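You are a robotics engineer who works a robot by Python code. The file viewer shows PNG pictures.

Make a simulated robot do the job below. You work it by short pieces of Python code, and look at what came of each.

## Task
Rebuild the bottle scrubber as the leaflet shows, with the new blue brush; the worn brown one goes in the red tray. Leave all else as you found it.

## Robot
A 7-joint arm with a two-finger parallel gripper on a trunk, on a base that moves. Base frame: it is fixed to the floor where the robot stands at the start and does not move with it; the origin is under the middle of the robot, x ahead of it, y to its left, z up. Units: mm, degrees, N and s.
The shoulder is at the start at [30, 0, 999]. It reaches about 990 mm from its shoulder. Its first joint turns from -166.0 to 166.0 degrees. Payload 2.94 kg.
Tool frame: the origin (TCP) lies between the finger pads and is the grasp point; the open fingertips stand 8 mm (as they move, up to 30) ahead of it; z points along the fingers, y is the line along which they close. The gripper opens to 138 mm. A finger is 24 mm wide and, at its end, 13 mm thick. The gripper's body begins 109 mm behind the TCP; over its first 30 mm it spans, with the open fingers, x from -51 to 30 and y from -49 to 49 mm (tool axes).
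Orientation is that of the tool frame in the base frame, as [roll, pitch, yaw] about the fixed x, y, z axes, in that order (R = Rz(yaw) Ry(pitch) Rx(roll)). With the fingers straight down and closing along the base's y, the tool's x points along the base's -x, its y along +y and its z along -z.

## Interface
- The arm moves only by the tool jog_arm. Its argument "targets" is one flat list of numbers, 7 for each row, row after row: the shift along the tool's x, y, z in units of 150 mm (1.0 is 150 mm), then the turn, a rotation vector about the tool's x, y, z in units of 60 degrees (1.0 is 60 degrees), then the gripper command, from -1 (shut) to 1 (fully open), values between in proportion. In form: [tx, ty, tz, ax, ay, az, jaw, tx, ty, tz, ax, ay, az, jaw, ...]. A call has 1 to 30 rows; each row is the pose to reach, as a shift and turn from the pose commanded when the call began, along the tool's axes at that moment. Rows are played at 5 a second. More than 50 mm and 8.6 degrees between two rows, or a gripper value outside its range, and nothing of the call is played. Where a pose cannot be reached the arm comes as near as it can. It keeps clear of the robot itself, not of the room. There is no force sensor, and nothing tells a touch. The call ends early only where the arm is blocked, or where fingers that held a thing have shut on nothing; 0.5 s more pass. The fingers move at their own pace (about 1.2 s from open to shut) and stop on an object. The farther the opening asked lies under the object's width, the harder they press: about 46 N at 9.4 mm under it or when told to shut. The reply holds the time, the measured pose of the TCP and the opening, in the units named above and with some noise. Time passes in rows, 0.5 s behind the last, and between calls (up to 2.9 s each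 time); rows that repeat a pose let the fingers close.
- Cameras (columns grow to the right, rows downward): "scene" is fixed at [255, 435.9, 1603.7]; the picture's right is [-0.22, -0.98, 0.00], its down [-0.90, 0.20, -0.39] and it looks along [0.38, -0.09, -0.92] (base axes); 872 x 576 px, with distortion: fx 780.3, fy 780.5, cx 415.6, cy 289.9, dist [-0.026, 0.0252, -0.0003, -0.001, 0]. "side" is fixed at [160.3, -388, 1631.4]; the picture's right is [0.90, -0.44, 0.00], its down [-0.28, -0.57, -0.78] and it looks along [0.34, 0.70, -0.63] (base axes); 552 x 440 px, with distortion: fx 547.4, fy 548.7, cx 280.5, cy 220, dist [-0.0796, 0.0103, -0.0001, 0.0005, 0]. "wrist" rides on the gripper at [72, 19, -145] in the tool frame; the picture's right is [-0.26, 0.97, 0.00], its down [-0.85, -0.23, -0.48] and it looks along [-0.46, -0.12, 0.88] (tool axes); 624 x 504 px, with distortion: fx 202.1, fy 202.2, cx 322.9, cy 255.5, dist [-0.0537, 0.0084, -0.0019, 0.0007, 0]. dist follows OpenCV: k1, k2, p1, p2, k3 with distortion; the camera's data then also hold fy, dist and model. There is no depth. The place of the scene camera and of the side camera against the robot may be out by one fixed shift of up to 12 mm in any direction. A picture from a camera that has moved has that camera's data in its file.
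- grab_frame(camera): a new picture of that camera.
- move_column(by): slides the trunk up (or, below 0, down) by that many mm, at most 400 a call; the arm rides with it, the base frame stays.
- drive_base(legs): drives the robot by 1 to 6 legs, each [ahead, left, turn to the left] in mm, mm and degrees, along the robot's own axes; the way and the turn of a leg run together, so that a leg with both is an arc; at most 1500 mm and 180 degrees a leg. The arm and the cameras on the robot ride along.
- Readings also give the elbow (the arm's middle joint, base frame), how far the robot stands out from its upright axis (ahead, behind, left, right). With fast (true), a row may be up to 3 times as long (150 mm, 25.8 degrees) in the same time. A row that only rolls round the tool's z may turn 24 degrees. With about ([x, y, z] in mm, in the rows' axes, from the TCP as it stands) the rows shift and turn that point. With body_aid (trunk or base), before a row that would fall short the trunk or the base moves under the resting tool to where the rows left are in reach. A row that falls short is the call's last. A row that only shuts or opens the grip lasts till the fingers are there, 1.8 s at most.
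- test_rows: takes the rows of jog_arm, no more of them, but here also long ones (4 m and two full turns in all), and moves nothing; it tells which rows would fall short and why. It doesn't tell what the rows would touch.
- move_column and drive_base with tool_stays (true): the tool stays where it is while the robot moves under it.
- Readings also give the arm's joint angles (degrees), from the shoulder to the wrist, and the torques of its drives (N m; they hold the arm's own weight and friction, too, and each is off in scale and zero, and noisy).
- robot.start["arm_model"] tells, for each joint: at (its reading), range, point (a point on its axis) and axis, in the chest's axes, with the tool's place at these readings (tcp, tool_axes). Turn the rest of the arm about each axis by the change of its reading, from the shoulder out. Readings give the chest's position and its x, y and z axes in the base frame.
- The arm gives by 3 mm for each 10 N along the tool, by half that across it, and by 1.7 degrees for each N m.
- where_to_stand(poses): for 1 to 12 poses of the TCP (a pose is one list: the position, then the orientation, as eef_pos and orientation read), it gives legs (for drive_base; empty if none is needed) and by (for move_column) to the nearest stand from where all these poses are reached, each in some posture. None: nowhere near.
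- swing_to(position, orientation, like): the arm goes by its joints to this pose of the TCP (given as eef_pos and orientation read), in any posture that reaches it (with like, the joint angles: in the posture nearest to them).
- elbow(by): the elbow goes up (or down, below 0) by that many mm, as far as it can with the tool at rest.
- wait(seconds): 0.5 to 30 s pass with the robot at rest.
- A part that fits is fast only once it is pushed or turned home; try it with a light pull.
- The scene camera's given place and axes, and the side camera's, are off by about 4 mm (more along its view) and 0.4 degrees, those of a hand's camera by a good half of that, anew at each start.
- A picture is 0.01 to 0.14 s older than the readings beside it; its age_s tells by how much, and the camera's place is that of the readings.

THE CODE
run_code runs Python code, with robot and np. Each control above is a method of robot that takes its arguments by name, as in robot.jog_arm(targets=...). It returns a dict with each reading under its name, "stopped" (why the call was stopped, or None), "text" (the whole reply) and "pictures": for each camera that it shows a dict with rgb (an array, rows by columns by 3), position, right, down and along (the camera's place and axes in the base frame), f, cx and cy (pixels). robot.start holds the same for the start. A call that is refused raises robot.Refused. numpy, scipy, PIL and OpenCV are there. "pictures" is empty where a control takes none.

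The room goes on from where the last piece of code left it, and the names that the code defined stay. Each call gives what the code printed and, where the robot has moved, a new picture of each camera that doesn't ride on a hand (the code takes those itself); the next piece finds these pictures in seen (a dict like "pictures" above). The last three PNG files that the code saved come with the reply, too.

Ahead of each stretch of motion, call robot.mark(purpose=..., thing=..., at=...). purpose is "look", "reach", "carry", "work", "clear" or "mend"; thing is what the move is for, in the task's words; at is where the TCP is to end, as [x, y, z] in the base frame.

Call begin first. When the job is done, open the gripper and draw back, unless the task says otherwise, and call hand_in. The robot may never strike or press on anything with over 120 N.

Request:
begin()

```text
The code runs in /workdir/runs/start0.
time: 0.0
eef_pos: [296.7, 355.4, 1047.6]
orientation: [-179.9, 0.0, -180.0]
finger_gap: 138.2
joint angles: [-54.3, 9.6, -1.3, 90.5, 0.2, 79.9, 53.0]
joint torques: [-0.02, -14.16, -0.67, -8.91, 0.16, 0.04, 0.0]
elbow: [84.6, 74.9, 1346.8]
trunk travel left (down, up): [-219.0, 235.0]
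robot x, y, heading: [0.7, 0.2, -0.2]
stands out: [347.0, 283.0, 449.0, 283.0]
chest position: [-0.6, 1.1, 998.0]
chest axes: [[1.0, 0.0, 0.0], [0.0, 1.0, 0.0], [0.0, 0.0, 1.0]]
at 0 s; pictures: scene, side
```

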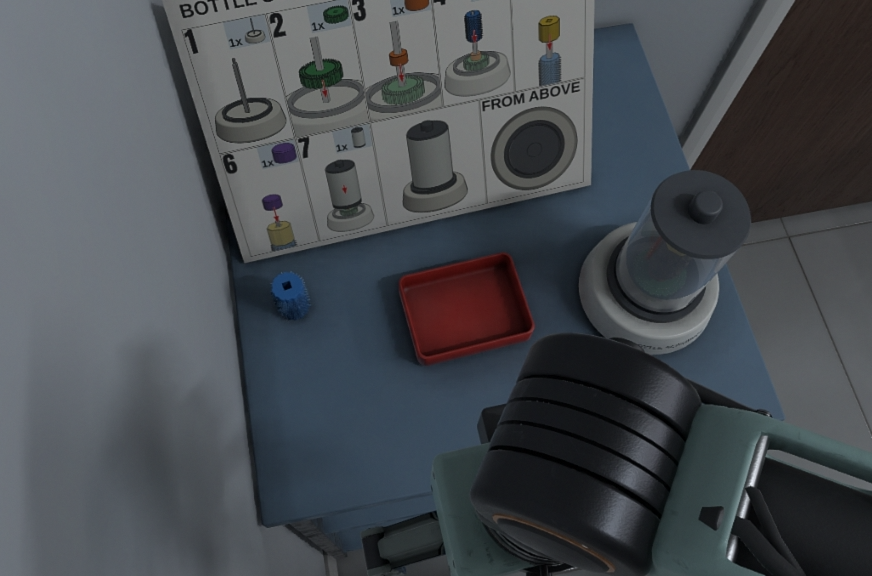

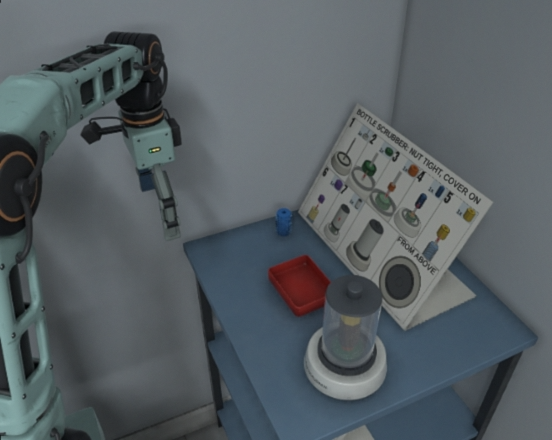

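```python
from PIL import Image
import cv2
print(robot.start.keys())
print(robot.start['text'])
print(robot.start['arm_model'])
for k,p in robot.start['pictures'].items():
    print(k,{a:b for a,b in p.items() if a!='rgb'})
def crop(img,box,s,name,gain=1.0):
    a=np.clip(np.asarray(img).astype(float)*gain,0,255).astype(np.uint8)
    im=Image.fromarray(a).crop(box)
    im=im.resize((int(im.width*s),int(im.height*s)),Image.LANCZOS)
    im.save(name)
P=robot.start['pictures']
crop(P['scene']['rgb'],(150,0,610,280),3,'a.png',1.7)
crop(P['side']['rgb'],(280,90,510,340),5,'b.png',1.3)
w=robot.grab_frame(camera='wrist')
print({a:b for a,b in w['pictures']['wrist'].items() if a!='rgb'})
crop(w['pictures']['wrist']['rgb'],(0,0,624,504),2,'c.png')
```

```text
dict_keys(['stopped', 'text', 'time', 'eef_pos', 'orientation', 'finger_gap', 'joint angles', 'joint torques', 'elbow', 'trunk travel left (down, up)', 'robot x, y, heading', 'stands out', 'chest position', 'chest axes', 'pictures', 'arm_model'])
time: 0.0
eef_pos: [296.7, 355.4, 1047.6]
orientation: [-179.9, 0.0, -180.0]
finger_gap: 138.2
joint angles: [-54.3, 9.6, -1.3, 90.5, 0.2, 79.9, 53.0]
joint torques: [-0.02, -14.16, -0.67, -8.91, 0.16, 0.04, 0.0]
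elbow: [84.6, 74.9, 1346.8]
trunk travel left (down, up): [-219.0, 235.0]
robot x, y, heading: [0.7, 0.2, -0.2]
stands out: [347.0, 283.0, 449.0, 283.0]
chest position: [-0.6, 1.1, 998.0]
chest axes: [[1.0, 0.0, 0.0], [0.0, 1.0, 0.0], [0.0, 0.0, 1.0]]
{'at': [-54.29, 9.64, -1.27, 90.48, 0.22, 79.87, 52.99], 'range': [[-164.0, 164.0], [-84.0, 118.0], [-147.0, 147.0], [2.0, 147.0], [-164.0, 164.0], [-115.0, 115.0], [-172.0, 172.0]], 'point': [[30.0, 0.0, -140.0], [30.0, 0.0, 0.0], [40.6, 14.7, 106.5], [85.5, 75.9, 349.2], [155.4, 168.8, 363.2], [296.4, 355.9, 321.3], [296.4, 355.9, 251.3]], 'axis': [[0.0, 0.0, -1.0], [-0.8119, 0.5837, 0.0], [0.0978, 0.136, 0.9859], [-0.7989, 0.6014, -0.0037], [0.5925, 0.7861, -0.1758], [-0.7985, 0.6019, 0.0001], [-0.0001, 0.0001, -1.0]], 'slides': [False, False, False, False, False, False, False], 'tcp': [296.4, 355.9, 49.3], 'tool_axes': [[-1.0, 0.0, 0.0001], [0.0, 1.0, 0.0001], [-0.0001, 0.0001, -1.0]]}
scene {'position': array([ 255. ,  435.9, 1603.7]), 'right': array([-0.218, -0.976,  0.   ]), 'down': array([-0.8976,  0.2005, -0.3925]), 'along': array([ 0.3831, -0.0856, -0.9197]), 'f': 780.3, 'cx': 415.6, 'cy': 289.9, 'fy': 780.5, 'dist': array([-0.026 ,  0.0252, -0.0003, -0.001 ,  0.    ]), 'model': 'radial', 'age_s': 0.081}
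wrist {'position': array([ 224.4,  374.6, 1193.1]), 'right': array([ 2.621e-01,  9.651e-01, -1.000e-04]), 'down': array([ 0.8493, -0.2306,  0.4748]), 'along': array([ 0.4582, -0.1245, -0.88  ]), 'f': 202.1, 'cx': 322.9, 'cy': 255.5, 'fy': 202.2, 'dist': array([-0.0537,  0.0084, -0.0019,  0.0007,  0.    ]), 'model': 'radial', 'age_s': 0.041}
side {'position': array([ 160.3, -388. , 1631.4]), 'right': array([ 0.8981, -0.4397,  0.    ]), 'down': array([-0.277 , -0.5658, -0.7766]), 'along': array([ 0.3415,  0.6975, -0.63  ]), 'f': 547.4, 'cx': 280.5, 'cy': 220.0, 'fy': 548.7, 'dist': array([-0.0796,  0.0103, -0.0001,  0.0005,  0.    ]), 'model': 'radial', 'age_s': 0.111}
{'position': array([ 224.4,  374.6, 1193.1]), 'right': array([ 2.621e-01,  9.651e-01, -1.000e-04]), 'down': array([ 0.8493, -0.2306,  0.4748]), 'along': array([ 0.4582, -0.1245, -0.88  ]), 'f': 202.1, 'cx': 322.9, 'cy': 255.5, 'fy': 202.2, 'dist': array([-0.0537,  0.0084, -0.0019,  0.0007,  0.    ]), 'model': 'radial', 'age_s': 0.041}
at 0 s; pictures: a.png, b.png, c.png
```

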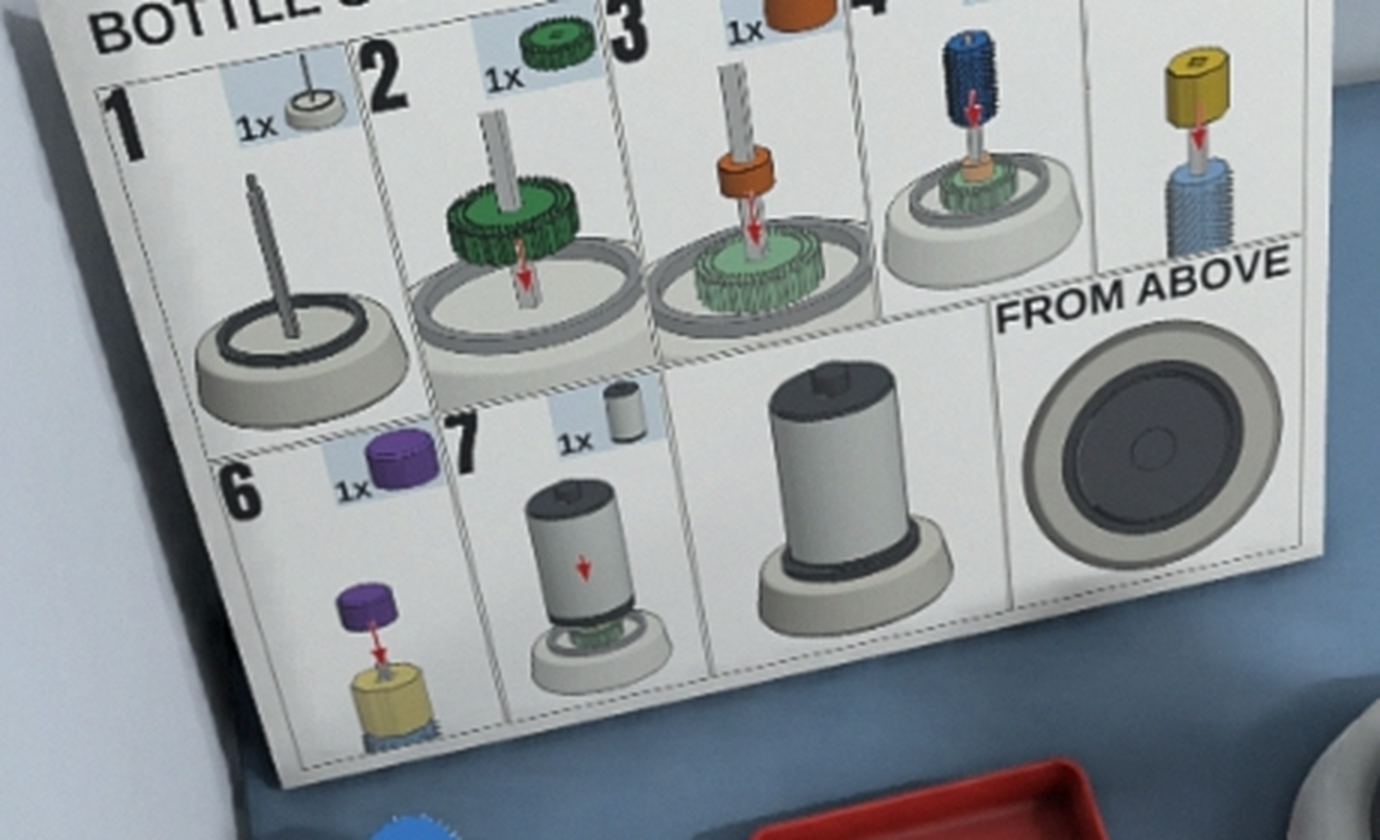

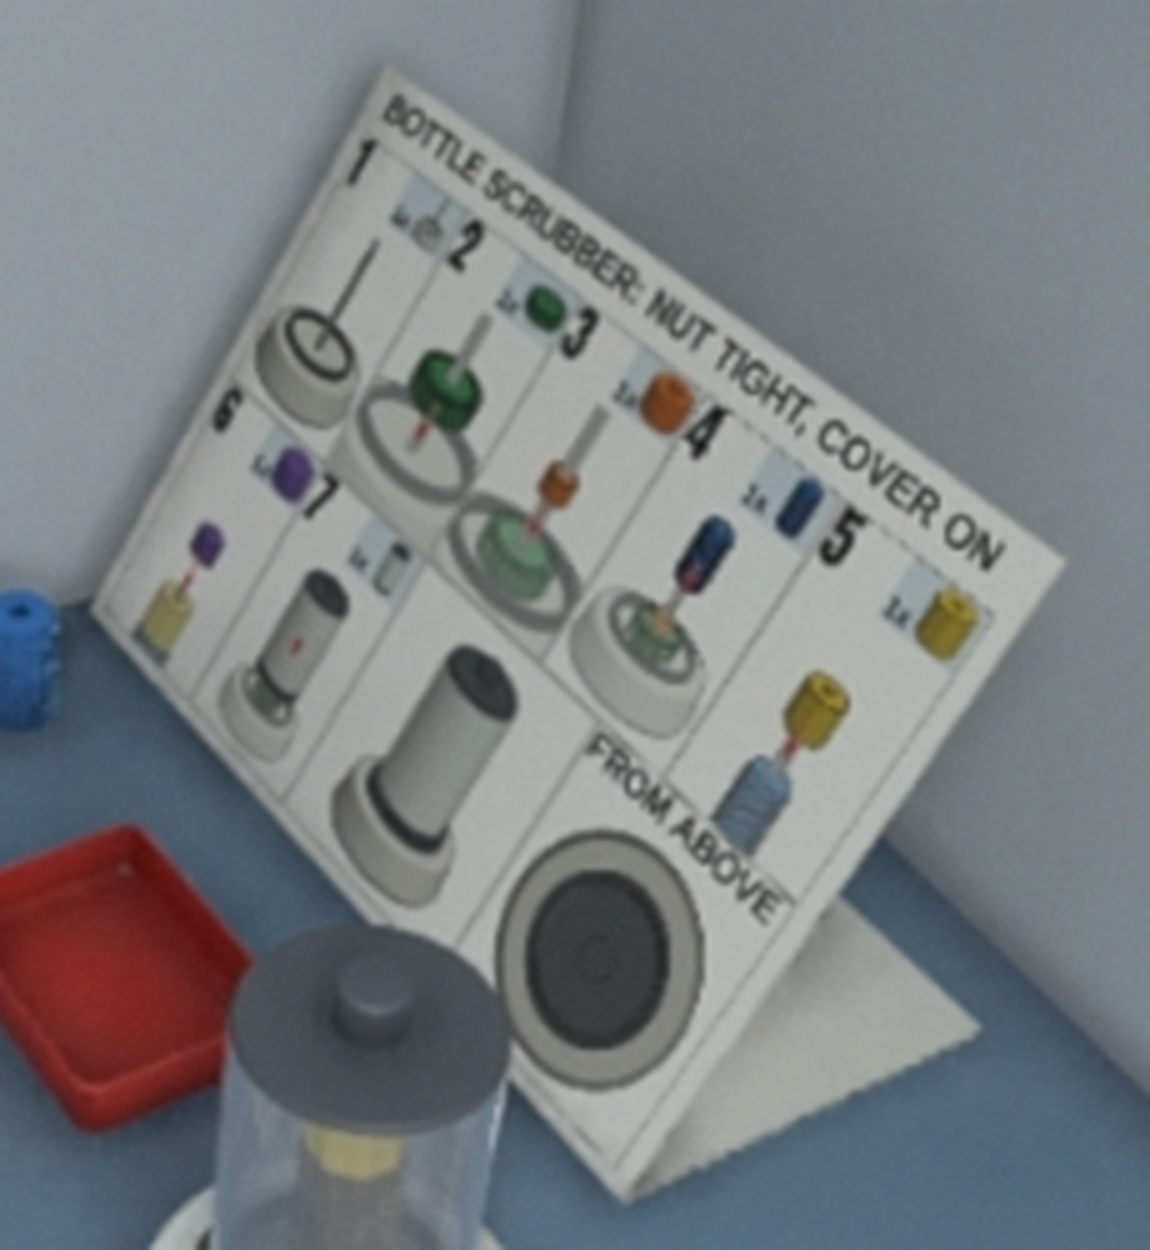

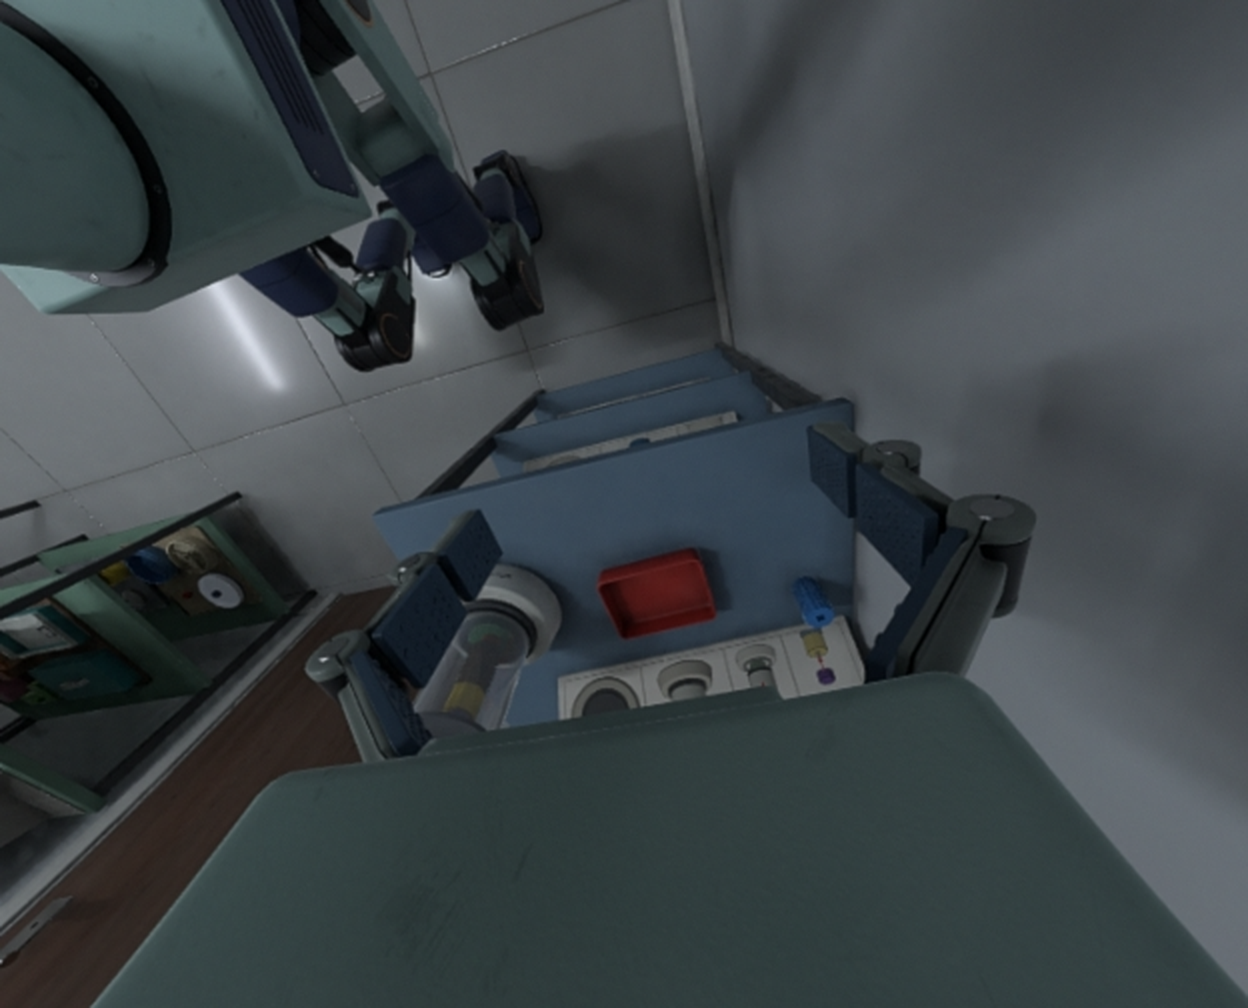

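```python
from scipy.spatial.transform import Rotation as Rot
def grab(cam,n=1):
    acc=None
    for i in range(n):
        r=robot.grab_frame(camera=cam); p=r['pictures'][cam]
        acc=p['rgb'].astype(float) if acc is None else acc+p['rgb']
    p=dict(p); p['rgb']=acc/n
    return p
def K(p): return np.array([[p['f'],0,p['cx']],[0,p.get('fy',p['f']),p['cy']],[0,0,1.]])
def RC(p): return np.array([p['right'],p['down'],p['along']],float)
def ray(p,uv):
    x=cv2.undistortPointsIter(np.array([[uv]],float),K(p),np.array(p['dist'],float),None,None,(cv2.TERM_CRITERIA_COUNT|cv2.TERM_CRITERIA_EPS,100,1e-9))[0,0]
    d=RC(p).T@np.array([x[0],x[1],1.]); return np.array(p['position'],float),d/np.linalg.norm(d)
def proj(p,X):
    X=np.atleast_2d(np.array(X,float)); c=(X-np.array(p['position']))@RC(p).T
    return cv2.projectPoints(c,np.zeros(3),np.zeros(3),K(p),np.array(p['dist'],float))[0][:,0]
def onz(p,uv,z):
    o,d=ray(p,uv); return o+d*(z-o[2])/d[2]
def tri(*obs):
    A=np.zeros((3,3));b=np.zeros(3);R=[ray(p,uv) for p,uv in obs]
    for o,d in R:
        M=np.eye(3)-np.outer(d,d);A+=M;b+=M@o
    X=np.linalg.solve(A,b)
    return X,[np.linalg.norm(np.cross(X-o,d)) for o,d in R]
np.set_printoptions(precision=2,suppress=True)
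S0=grab('scene',8); D0=grab('side',8); W0=grab('wrist',8)
print(robot.grab_frame(camera='scene')['text'])
crop(S0['rgb'],(560,150,780,370),5,'a.png',1.8)
crop(D0['rgb'],(280,260,420,410),8,'b.png',1.4)
crop(S0['rgb'],(250,250,330,330),12,'c.png',1.8)
```

```text
taken
at 0 s; pictures: a.png, b.png, c.png
```

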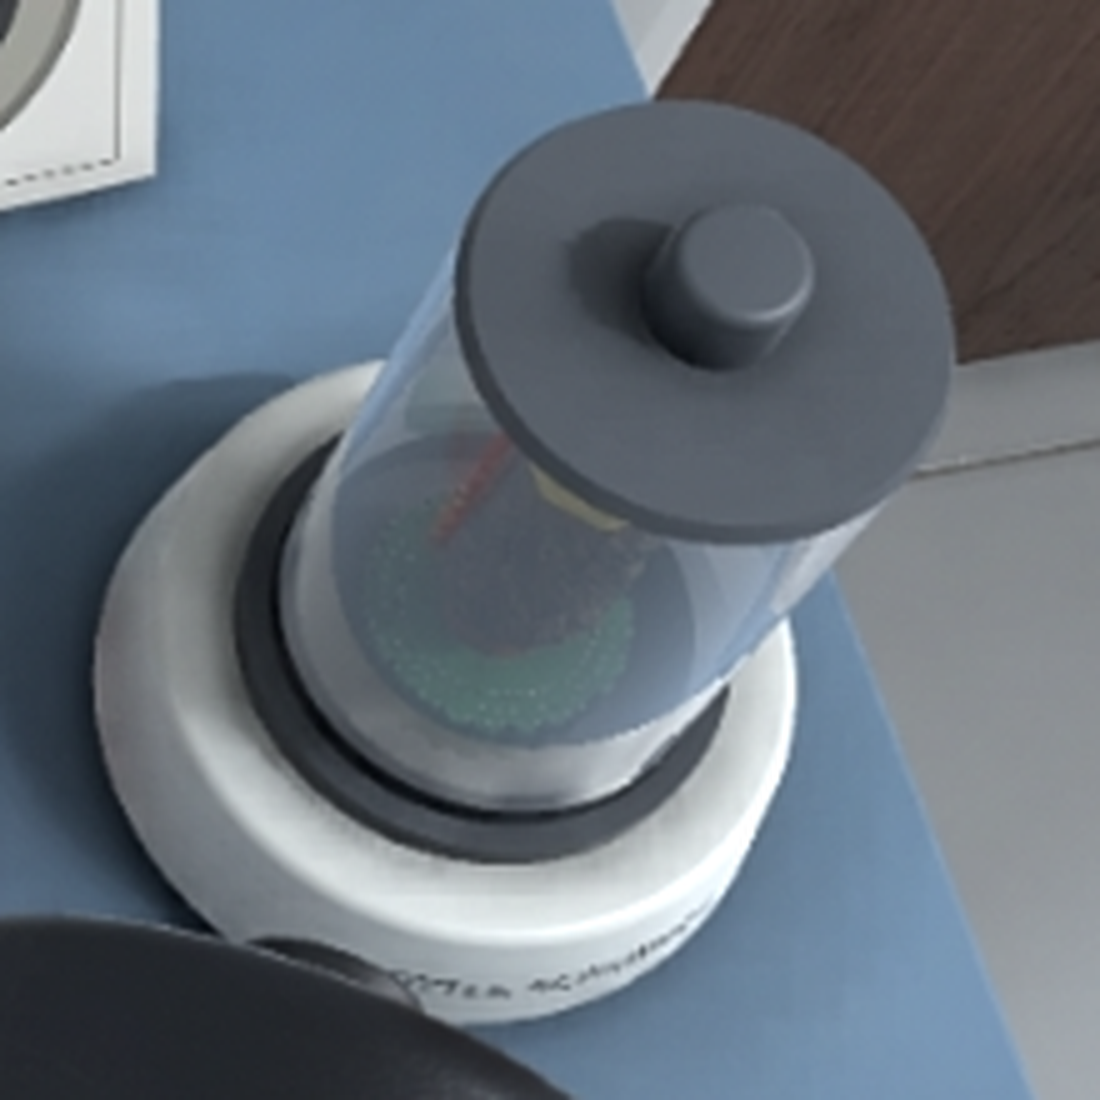

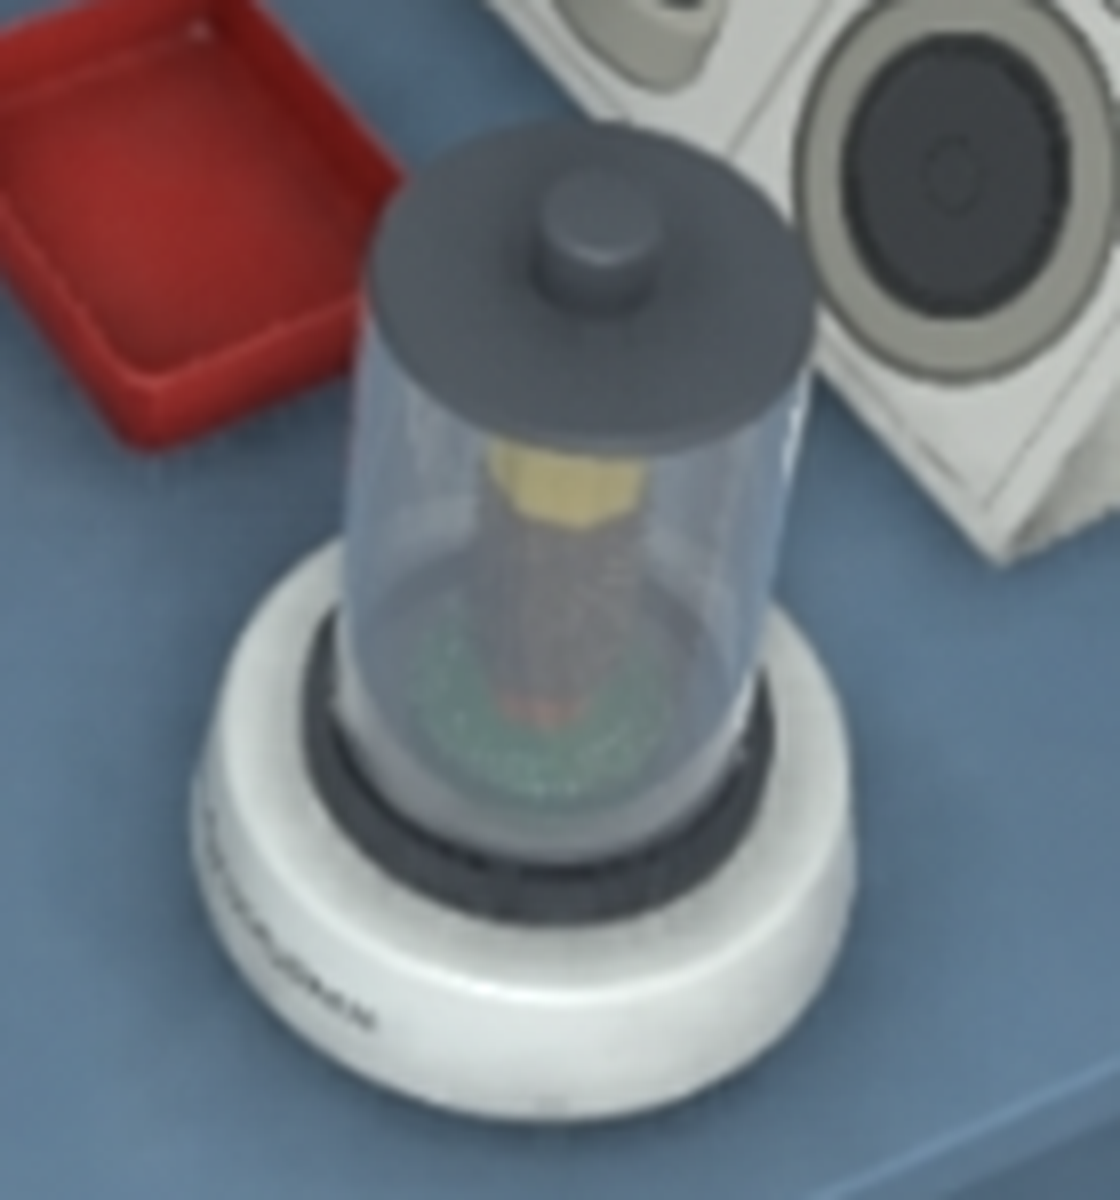

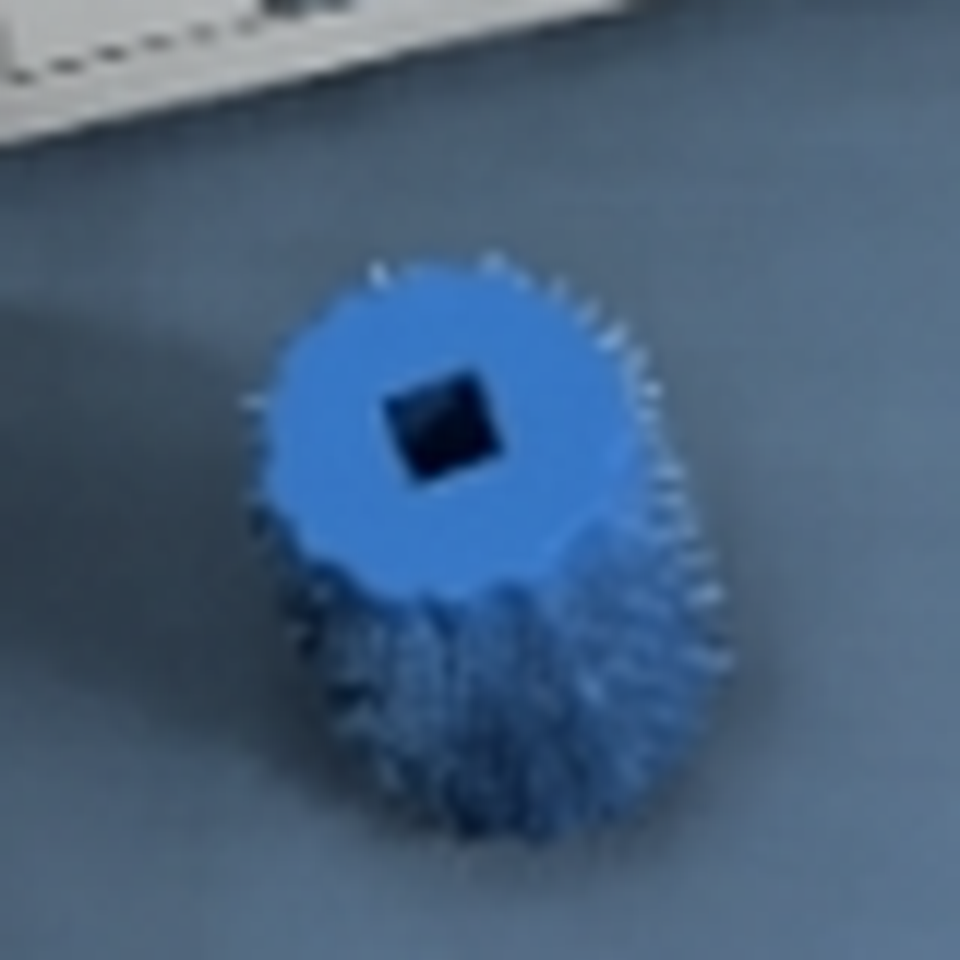

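```python
def cu(box,s,X,Y): return (box[0]+(X+.5)/s-.5, box[1]+(Y+.5)/s-.5)
kn=tri((S0,cu((560,150),5,746,262)),(D0,cu((280,260),8,601,215)));print('knob top',kn)
print('lid top',tri((S0,cu((560,150),5,711,312)),(D0,cu((280,260),8,594,279))))
print('leaf corner',tri((S0,cu((560,150),5,156,176)),(D0,cu((280,260),8,1001,566))))
print('leaf corner2',tri((S0,cu((150,0),3,284,787)),(D0,cu((280,90),5,92,607))))
print('table corner',tri((S0,(260,525)),(D0,(183,244))))
print('table corner far right',tri((S0,(632,24)),(D0,(537,340))))
print('brush top',tri((S0,cu((250,250),12,445,426)),(D0,cu((280,90),5,20,611))))
crop(D0['rgb'],(170,190,340,320),7,'b.png',1.4)
crop(S0['rgb'],(150,0,610,280),3,'a.png',1.8)
crop(W0['rgb'],(180,190,450,380),5,'c.png',1.6)
```

```text
knob top (array([ 533.31,  107.2 , 1000.78]), [np.float64(1.116647968510808), np.float64(1.1166479685106174)])
lid top (array([533.46, 107.15, 982.28]), [np.float64(1.1671128808300157), np.float64(1.167112880830103)])
leaf corner (array([681.25, 125.15, 793.79]), [np.float64(0.8564648021922963), np.float64(0.8564648021922823)])
leaf corner2 (array([664.7 , 543.6 , 801.45]), [np.float64(0.4423286766048171), np.float64(0.442328676604836)])
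table corner (array([376.71, 570.12, 784.48]), [np.float64(0.9791979134917171), np.float64(0.9791979134918982)])
table corner far right (array([909.21,  -7.79, 785.16]), [np.float64(1.3924186429112522), np.float64(1.3924186429113956)])
brush top (array([601.84, 496.84, 853.7 ]), [np.float64(0.4012191500546122), np.float64(0.401219150054755)])
at 0 s; pictures: b.png, a.png, c.png
```

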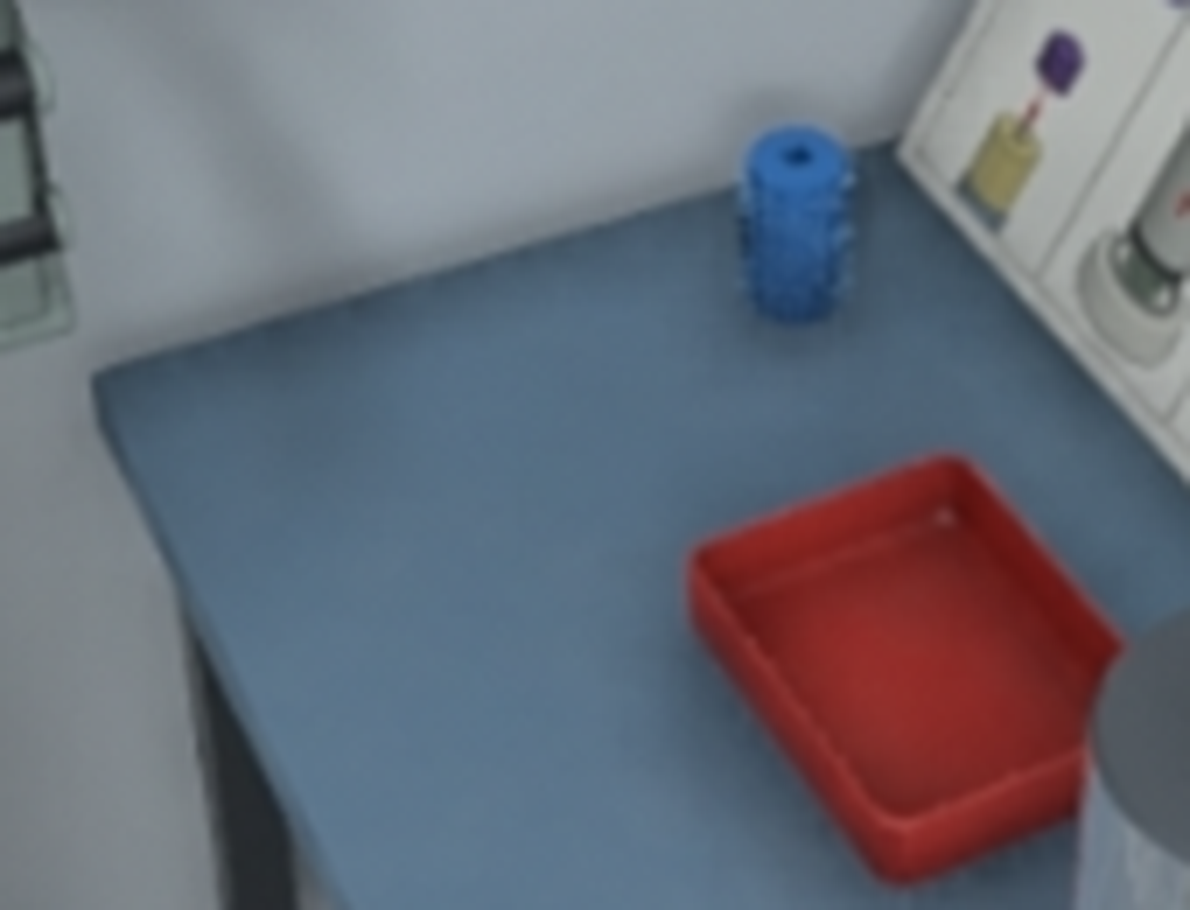

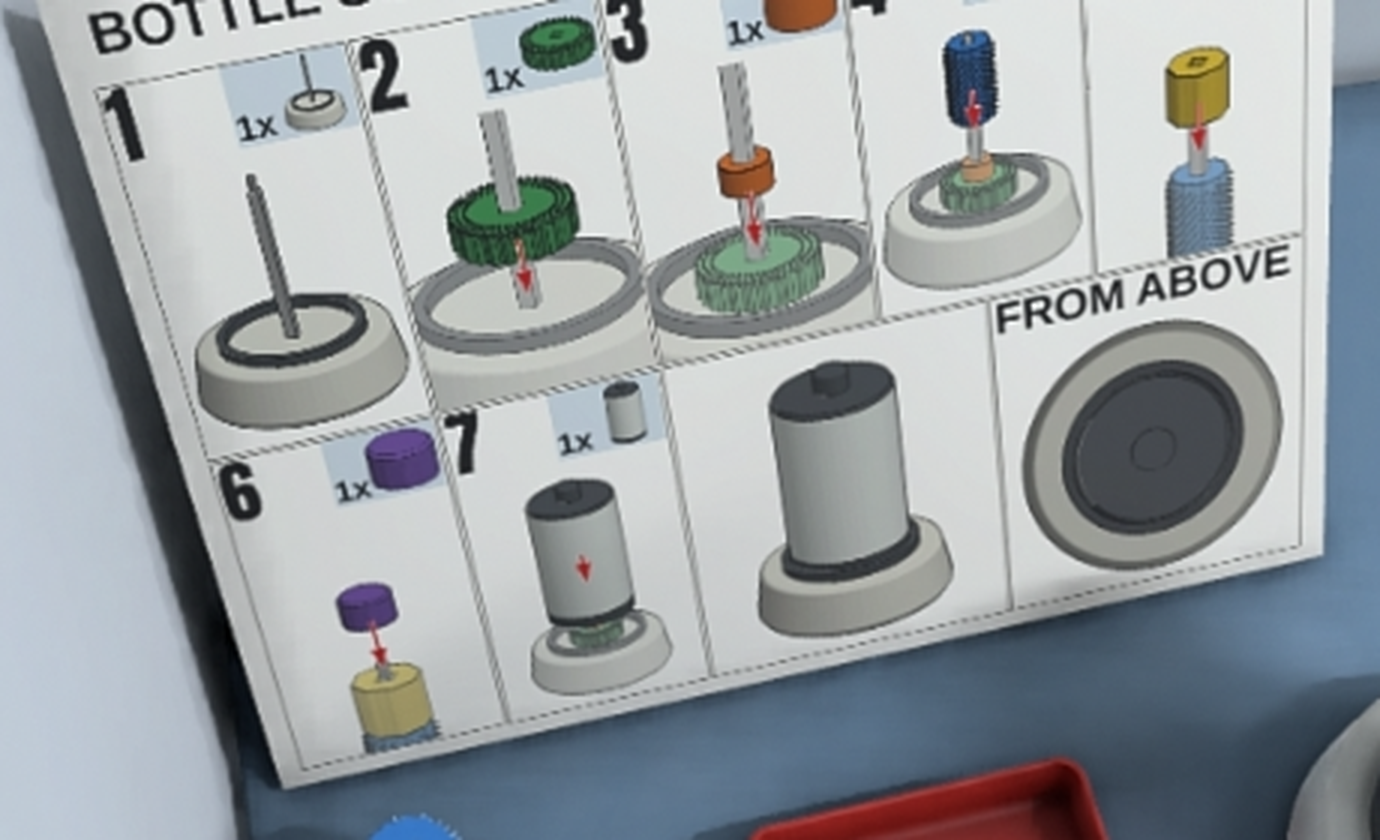

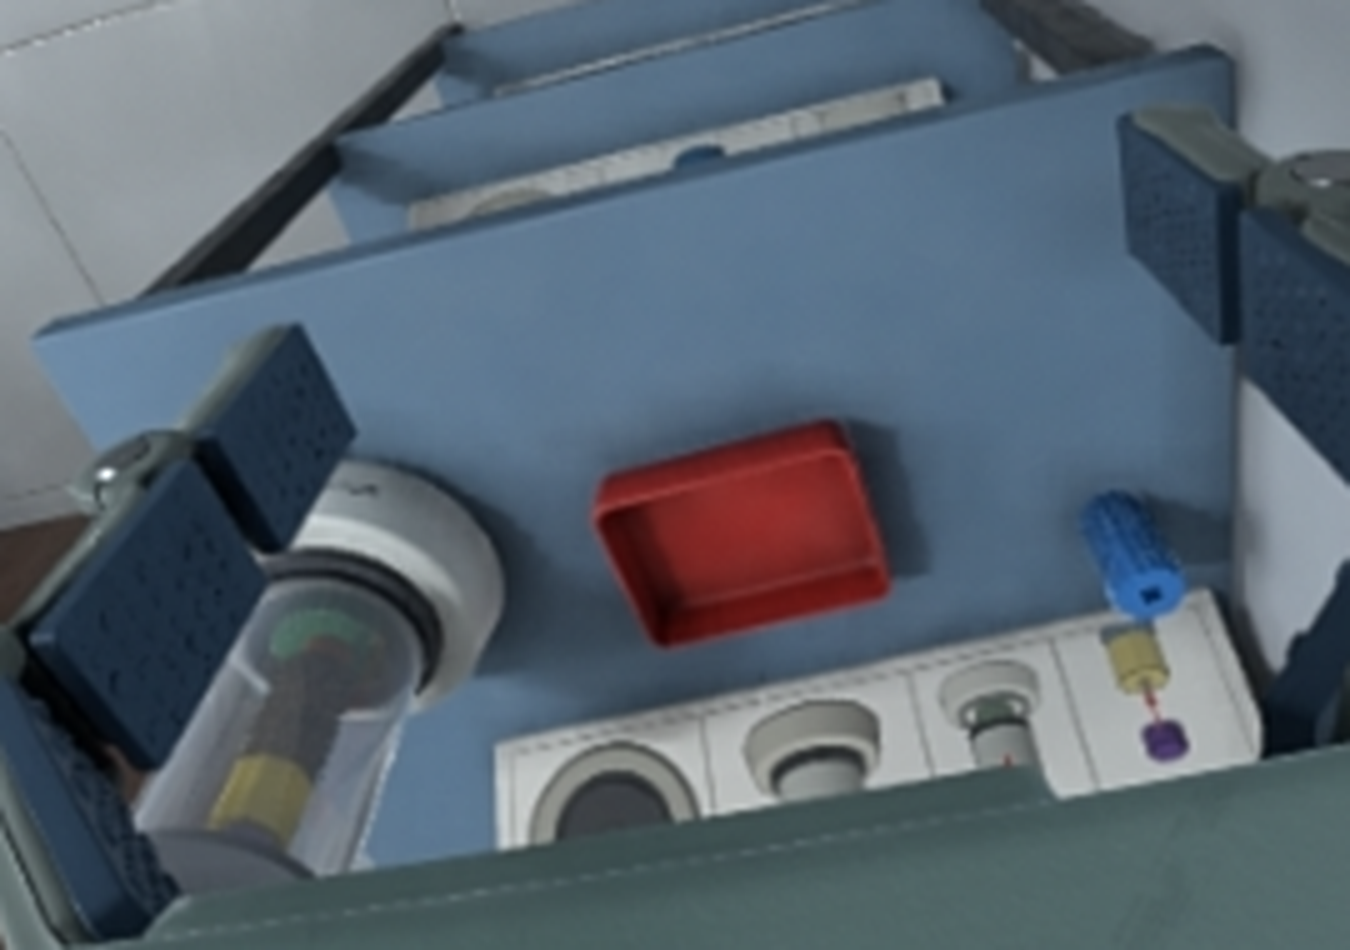

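```python
for i in range(3):
    r=robot.grab_frame(camera='wrist'); print(r.keys(), r['pictures']['wrist']['position'], r['pictures']['wrist']['along']*1000)
wb=(180,190)
pts={
'brush':(cu((250,250),12,445,426),cu((170,190),7,797,156),cu(wb,5,1153,594)),
'leafR':(cu((560,150),5,156,176),cu((280,260),8,1001,566),cu(wb,5,497,745)),
'leafL':(cu((150,0),3,284,787),cu((170,190),7,897,152),cu(wb,5,1210,591)),
'tabL':((260,524),cu((170,190),7,93,377),cu(wb,5,1230,57)),
}
for k,(a,b,c) in pts.items():
    print(k,tri((S0,a),(D0,b))[0],tri((S0,a),(D0,b),(W0,c)), proj(W0,tri((S0,a),(D0,b))[0])-c)
print('tabR',onz(W0,cu(wb,5,35,340),787))
for uv in [(399,279),(512,252),(534,329),(421,361)]: print('tray',onz(S0,uv,815))
print(tri((S0,(400,279)),(D0,cu((170,190),7,955,457))))
print(tri((S0,(421,359)),(D0,cu((170,190),7,692,560))))
for X,Y in [(470,290),(955,370),(690,100),(740,527)]: print('lid',onz(S0,cu((560,150),5,X,Y),982))
for X,Y in [(680,255),(815,272)]: print('knob',onz(S0,cu((560,150),5,X,Y),1000))
for X,Y in [(380,398),(476,366),(508,452),(414,487),(265,440),(635,410)]: print('hole',onz(S0,cu((250,250),12,X,Y),853))
crop(D0['rgb'],(70,80,220,250),6,'b.png',1.4)
crop(S0['rgb'],(330,380,620,576),4,'a.png',1.8)
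crop(D0['rgb'],(190,320,552,440),4,'c.png',1.4)
```

```text
dict_keys(['stopped', 'text', 'taken', 'pictures']) [ 224.4  374.6 1193.1] [ 458.2 -124.5 -880. ]
dict_keys(['stopped', 'text', 'taken', 'pictures']) [ 224.4  374.6 1193.1] [ 458.2 -124.5 -880. ]
dict_keys(['stopped', 'text', 'taken', 'pictures']) [ 224.4  374.6 1193.1] [ 458.2 -124.5 -880. ]
brush [601.59 496.85 853.74] (array([600.42, 492.96, 848.65]), [np.float64(5.609909701161208), np.float64(6.275493744198785), np.float64(11.206523460726096)]) [[7.26 4.11]]
leafR [681.25 125.15 793.79] (array([678.02, 122.29, 792.26]), [np.float64(3.933140853587315), np.float64(4.957126691834154), np.float64(8.47832230898602)]) [[3.19 3.06]]
leafL [664.42 543.68 800.93] (array([663.74, 540.21, 795.2 ]), [np.float64(5.708062119688519), np.float64(6.330928946311253), np.float64(11.328617304502467)]) [[6.45 3.63]]
tabL [376.91 569.64 786.75] (array([375.02, 562.88, 785.86]), [np.float64(7.448057900078555), np.float64(5.107803144757566), np.float64(11.666008325994662)]) [[9.71 0.97]]
tabR [357.54   5.42 787.  ]
tray [600.32 377.55 815.  ]
tray [605.07 246.73 815.  ]
tray [511.05 247.99 815.  ]
tray [502.47 374.74 815.  ]
(array([597.11, 376.96, 820.85]), [np.float64(0.3779044854302654), np.float64(0.3779044854301059)])
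(array([504.43, 374.38, 817.59]), [np.float64(0.5864441752699191), np.float64(0.5864441752700574)])
lid [546.16 148.85 982.  ]
lid [511.46  68.32 982.  ]
lid [575.51  95.05 982.  ]
lid [490.3  117.91 982.  ]
knob [ 536.34  118.16 1000.  ]
knob [ 527.87   95.86 1000.  ]
hole [606.49 502.02 853.  ]
hole [607.68 493.34 853.  ]
hole [598.95 491.89 853.  ]
hole [597.45 500.41 853.  ]
hole [604.71 512.45 853.  ]
hole [600.48 480.41 853.  ]
at 0 s; pictures: b.png, a.png, c.png
```

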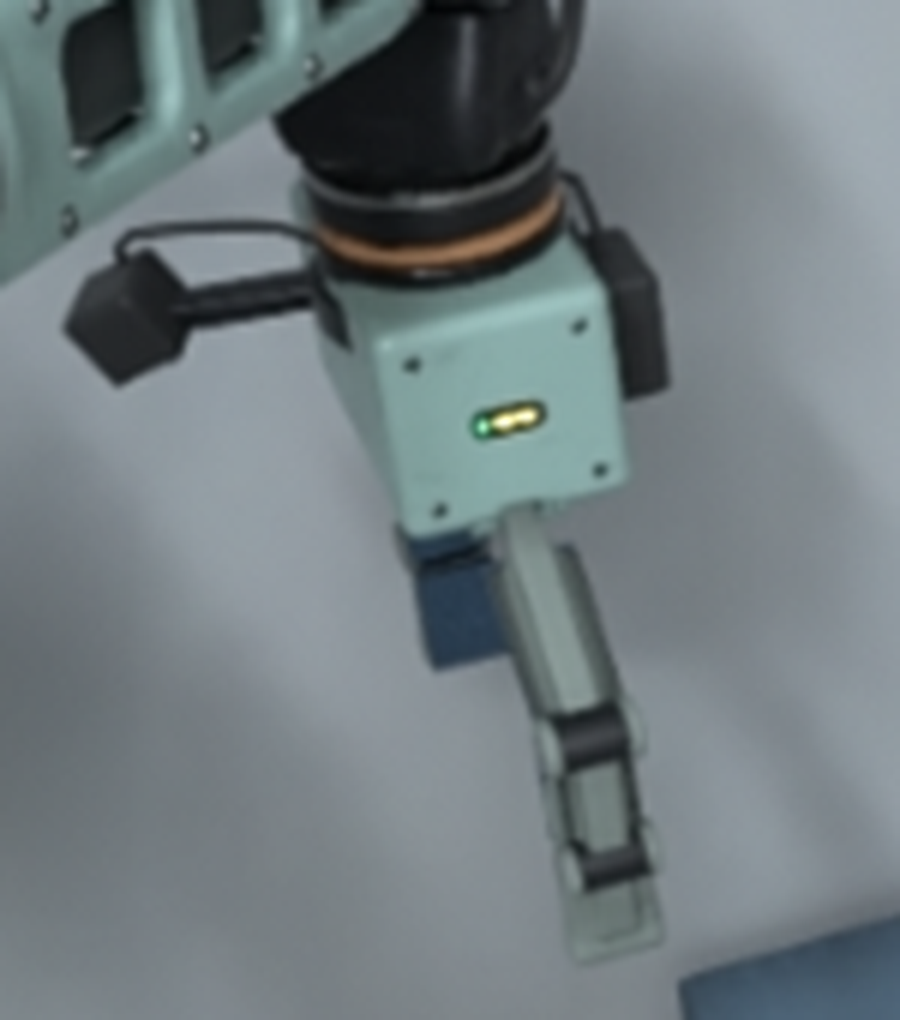

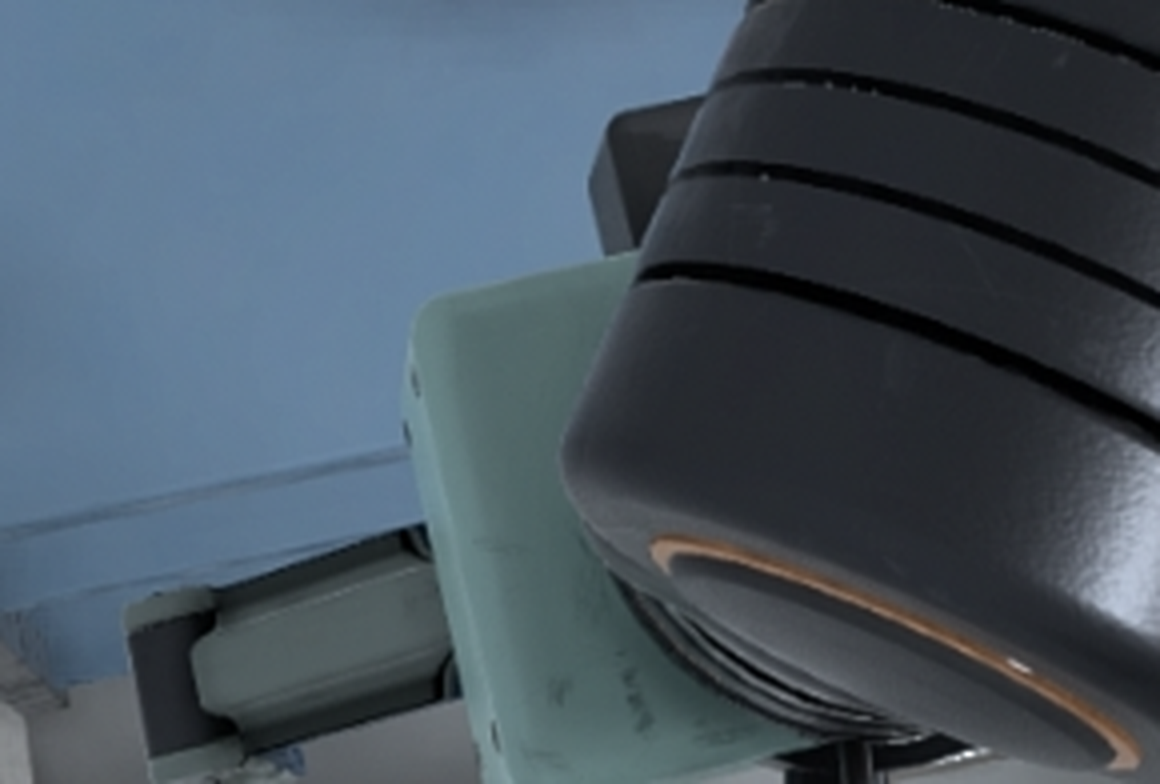

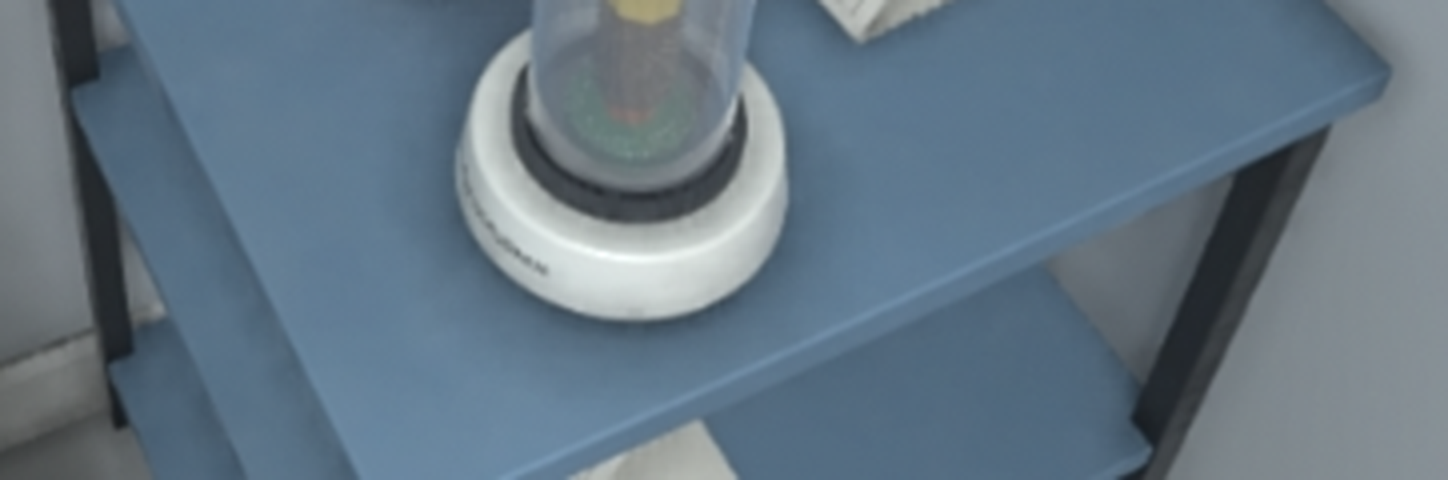

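```python
o=[180,0,180]
poses=[[525,95,1180]+o,[525,95,900]+o,[595,484,850]+o,[605,495,950]+o,[432,420,1180]+o,[430,190,820]+o,[545,300,860]+o]
print(robot.where_to_stand(poses=poses))
def Rdown(yaw): # yaw: ccw from above, 0 = tool x along -x
    return Rot.from_euler('z',yaw,degrees=True).as_matrix()@np.diag([-1.,1,-1])
cmd={'p':np.array([296.4,355.9,1048.0]),'R':Rdown(0),'g':1.0}
def row(p,R,g):
    return list(cmd['R'].T@(np.array(p)-cmd['p'])/150)+list(Rot.from_matrix(cmd['R'].T@R).as_rotvec(degrees=True)/60)+[g]
for q in poses:
    print(q,robot.test_rows(targets=[float(x) for x in row(q[:3],Rdown(0),1)])['text'])
```

```text
{'stopped': None, 'text': 'legs: [[75.0, 225.0, 0.0]]\nby: 100.0', 'legs': [[75.0, 225.0, 0.0]], 'by': 100.0, 'pictures': {}}
[525, 95, 1180, 180, 0, 180] every row is in reach
[525, 95, 900, 180, 0, 180] every row is in reach
[595, 484, 850, 180, 0, 180] would fall short: row 1 (row 1: the arm is stretched; short by 57.0 mm and 0.0 degrees; no clear posture reaches the last pose from here; it does with the base 71.0 mm ahead and 71.0 to the left; it does with the tool turned by [21.0, -21.0, 0.0] degrees about the base axes; with body_aid the robot looks for a place from which the rows are in reach)
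[605, 495, 950, 180, 0, 180] would fall short: row 1 (row 1: the arm is stretched; short by 98.0 mm and 0.0 degrees; no clear posture reaches the last pose from here; it does with the base 71.0 mm ahead and 71.0 to the left and the trunk moved by 150.0; it does with the tool turned by [21.0, -21.0, 0.0] degrees about the base axes; with body_aid the robot looks for a place from which the rows are in reach)
[432, 420, 1180, 180, 0, 180] would fall short: row 1 (row 1: joint 6 at its end (1 is at the shoulder); short by 29.0 mm and 0.0 degrees; the last pose is in reach with the trunk moved by 150.0 mm; with body_aid the robot looks for a place from which the rows are in reach)
[430, 190, 820, 180, 0, 180] every row is in reach
[545, 300, 860, 180, 0, 180] every row is in reach
at 0 s; pictures: scene, side
```

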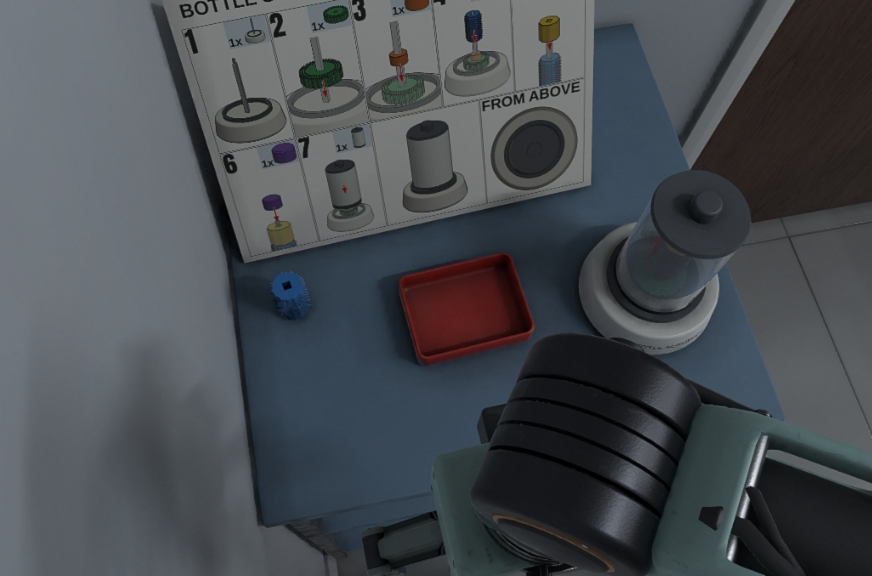

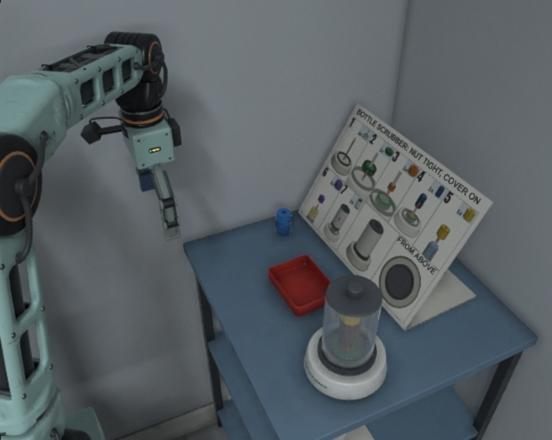

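```python
def planar(p,sh):
    d=np.array(p,float)+[0,0,272]-sh; r=np.hypot(d[0],d[1]); L=np.hypot(r,d[2]); a,b=361.6,351.7
    if L>a+b: return None
    ph=np.degrees(np.arctan2(r,d[2])); A=np.degrees(np.arccos((a*a+L*L-b*b)/(2*a*L))); B=np.degrees(np.arccos((b*b+L*L-a*a)/(2*b*L)))
    q2=ph-A-5.43; s=ph+B+5.57
    return np.array([L,-np.degrees(np.arctan2(d[1],d[0])),q2,s-q2,180-s])
for sh in ([55,165,1099],[55,170,1069]):
    print(sh)
    for q in [[296,356,1048],[296,356,1148],[525,95,1185],[525,95,920],[595,484,850],[595,484,950],[432,420,1120],[430,190,820],[545,300,860]]: print(q,planar(q,np.array(sh)))
```

```text
[55, 165, 1099]
[296, 356, 1048] [378.69 -38.4   -7.81 126.89  60.92]
[296, 356, 1148] [444.53 -38.4  -12.12 113.91  78.2 ]
[525, 95, 1185] [594.95   8.47  14.62  77.97  87.41]
[525, 95, 920] [484.2    8.47  27.1  105.51  47.39]
[595, 484, 850] [627.61 -30.57  54.52  67.75  57.72]
[595, 484, 950] [639.13 -30.57  47.51  63.73  68.77]
[432, 420, 1120] [541.3  -34.07  11.84  92.28  75.88]
[430, 190, 820] [375.9   -3.81  28.71 127.41  23.87]
[545, 300, 860] [509.33 -15.4   37.19  99.88  42.92]
[55, 170, 1069]
[296, 356, 1048] [394.56 -37.66 -10.16 123.85  66.31]
[296, 356, 1148] [464.63 -37.66 -12.93 109.72  83.21]
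[525, 95, 1185] [614.06   9.07  15.26  72.18  92.56]
[525, 95, 920] [491.58   9.07  24.47 103.88  51.64]
[595, 484, 850] [626.9  -30.18  51.66  67.99  60.35]
[595, 484, 950] [643.12 -30.18  45.56  62.26  72.18]
[432, 420, 1120] [555.84 -33.55  10.87  88.62  80.51]
[430, 190, 820] [376.24  -3.05  24.17 127.35  28.48]
[545, 300, 860] [510.85 -14.86  34.    99.53  46.47]
at 0 s; pictures: none, as the robot has not moved
```

```python
robot.mark(purpose='reach',thing='cover',at=[525,95,1070])
r=robot.drive_base(legs=[[25,170,0]],tool_stays=True); print(r['text'])
if not r['stopped']:
    r=robot.move_column(by=60); print(r['text'])
W1=grab('wrist',6)
crop(W1['rgb'],(160,170,470,390),4,'c.png',1.6)
```

```text
time: 4.1
eef_pos: [296.6, 355.7, 1047.6]
orientation: [-179.9, 0.0, -180.0]
finger_gap: 138.2
joint angles: [-46.2, -12.7, -7.2, 114.3, -1.6, 78.3, 39.5]
joint torques: [-0.22, -5.69, -0.19, -9.0, 0.1, 0.05, 0.04]
elbow: [25.3, 135.7, 1355.3]
trunk travel left (down, up): [-219.0, 235.0]
robot x, y, heading: [21.9, 166.9, -0.2]
stands out: [323.0, 283.0, 301.0, 283.0]
chest position: [24.0, 171.0, 999.3]
chest axes: [[1.0, 0.0, -0.0001], [0.0, 1.0, 0.0001], [0.0001, -0.0001, 1.0]]
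time: 5.4
eef_pos: [296.6, 356.0, 1107.3]
orientation: [-179.9, 0.0, -180.0]
finger_gap: 138.2
joint angles: [-46.2, -12.6, -7.2, 114.4, -1.6, 78.2, 39.5]
joint torques: [0.32, -6.79, 0.09, -8.67, 0.11, 0.06, -0.06]
elbow: [26.1, 135.0, 1416.4]
trunk travel left (down, up): [-279.0, 175.0]
robot x, y, heading: [21.9, 167.0, -0.2]
stands out: [323.0, 283.0, 301.0, 283.0]
chest position: [24.8, 170.5, 1059.3]
chest axes: [[1.0, 0.0, 0.0], [0.0, 1.0, 0.0], [0.0, 0.0, 1.0]]
at 5 s; pictures: scene, side, c.png
```

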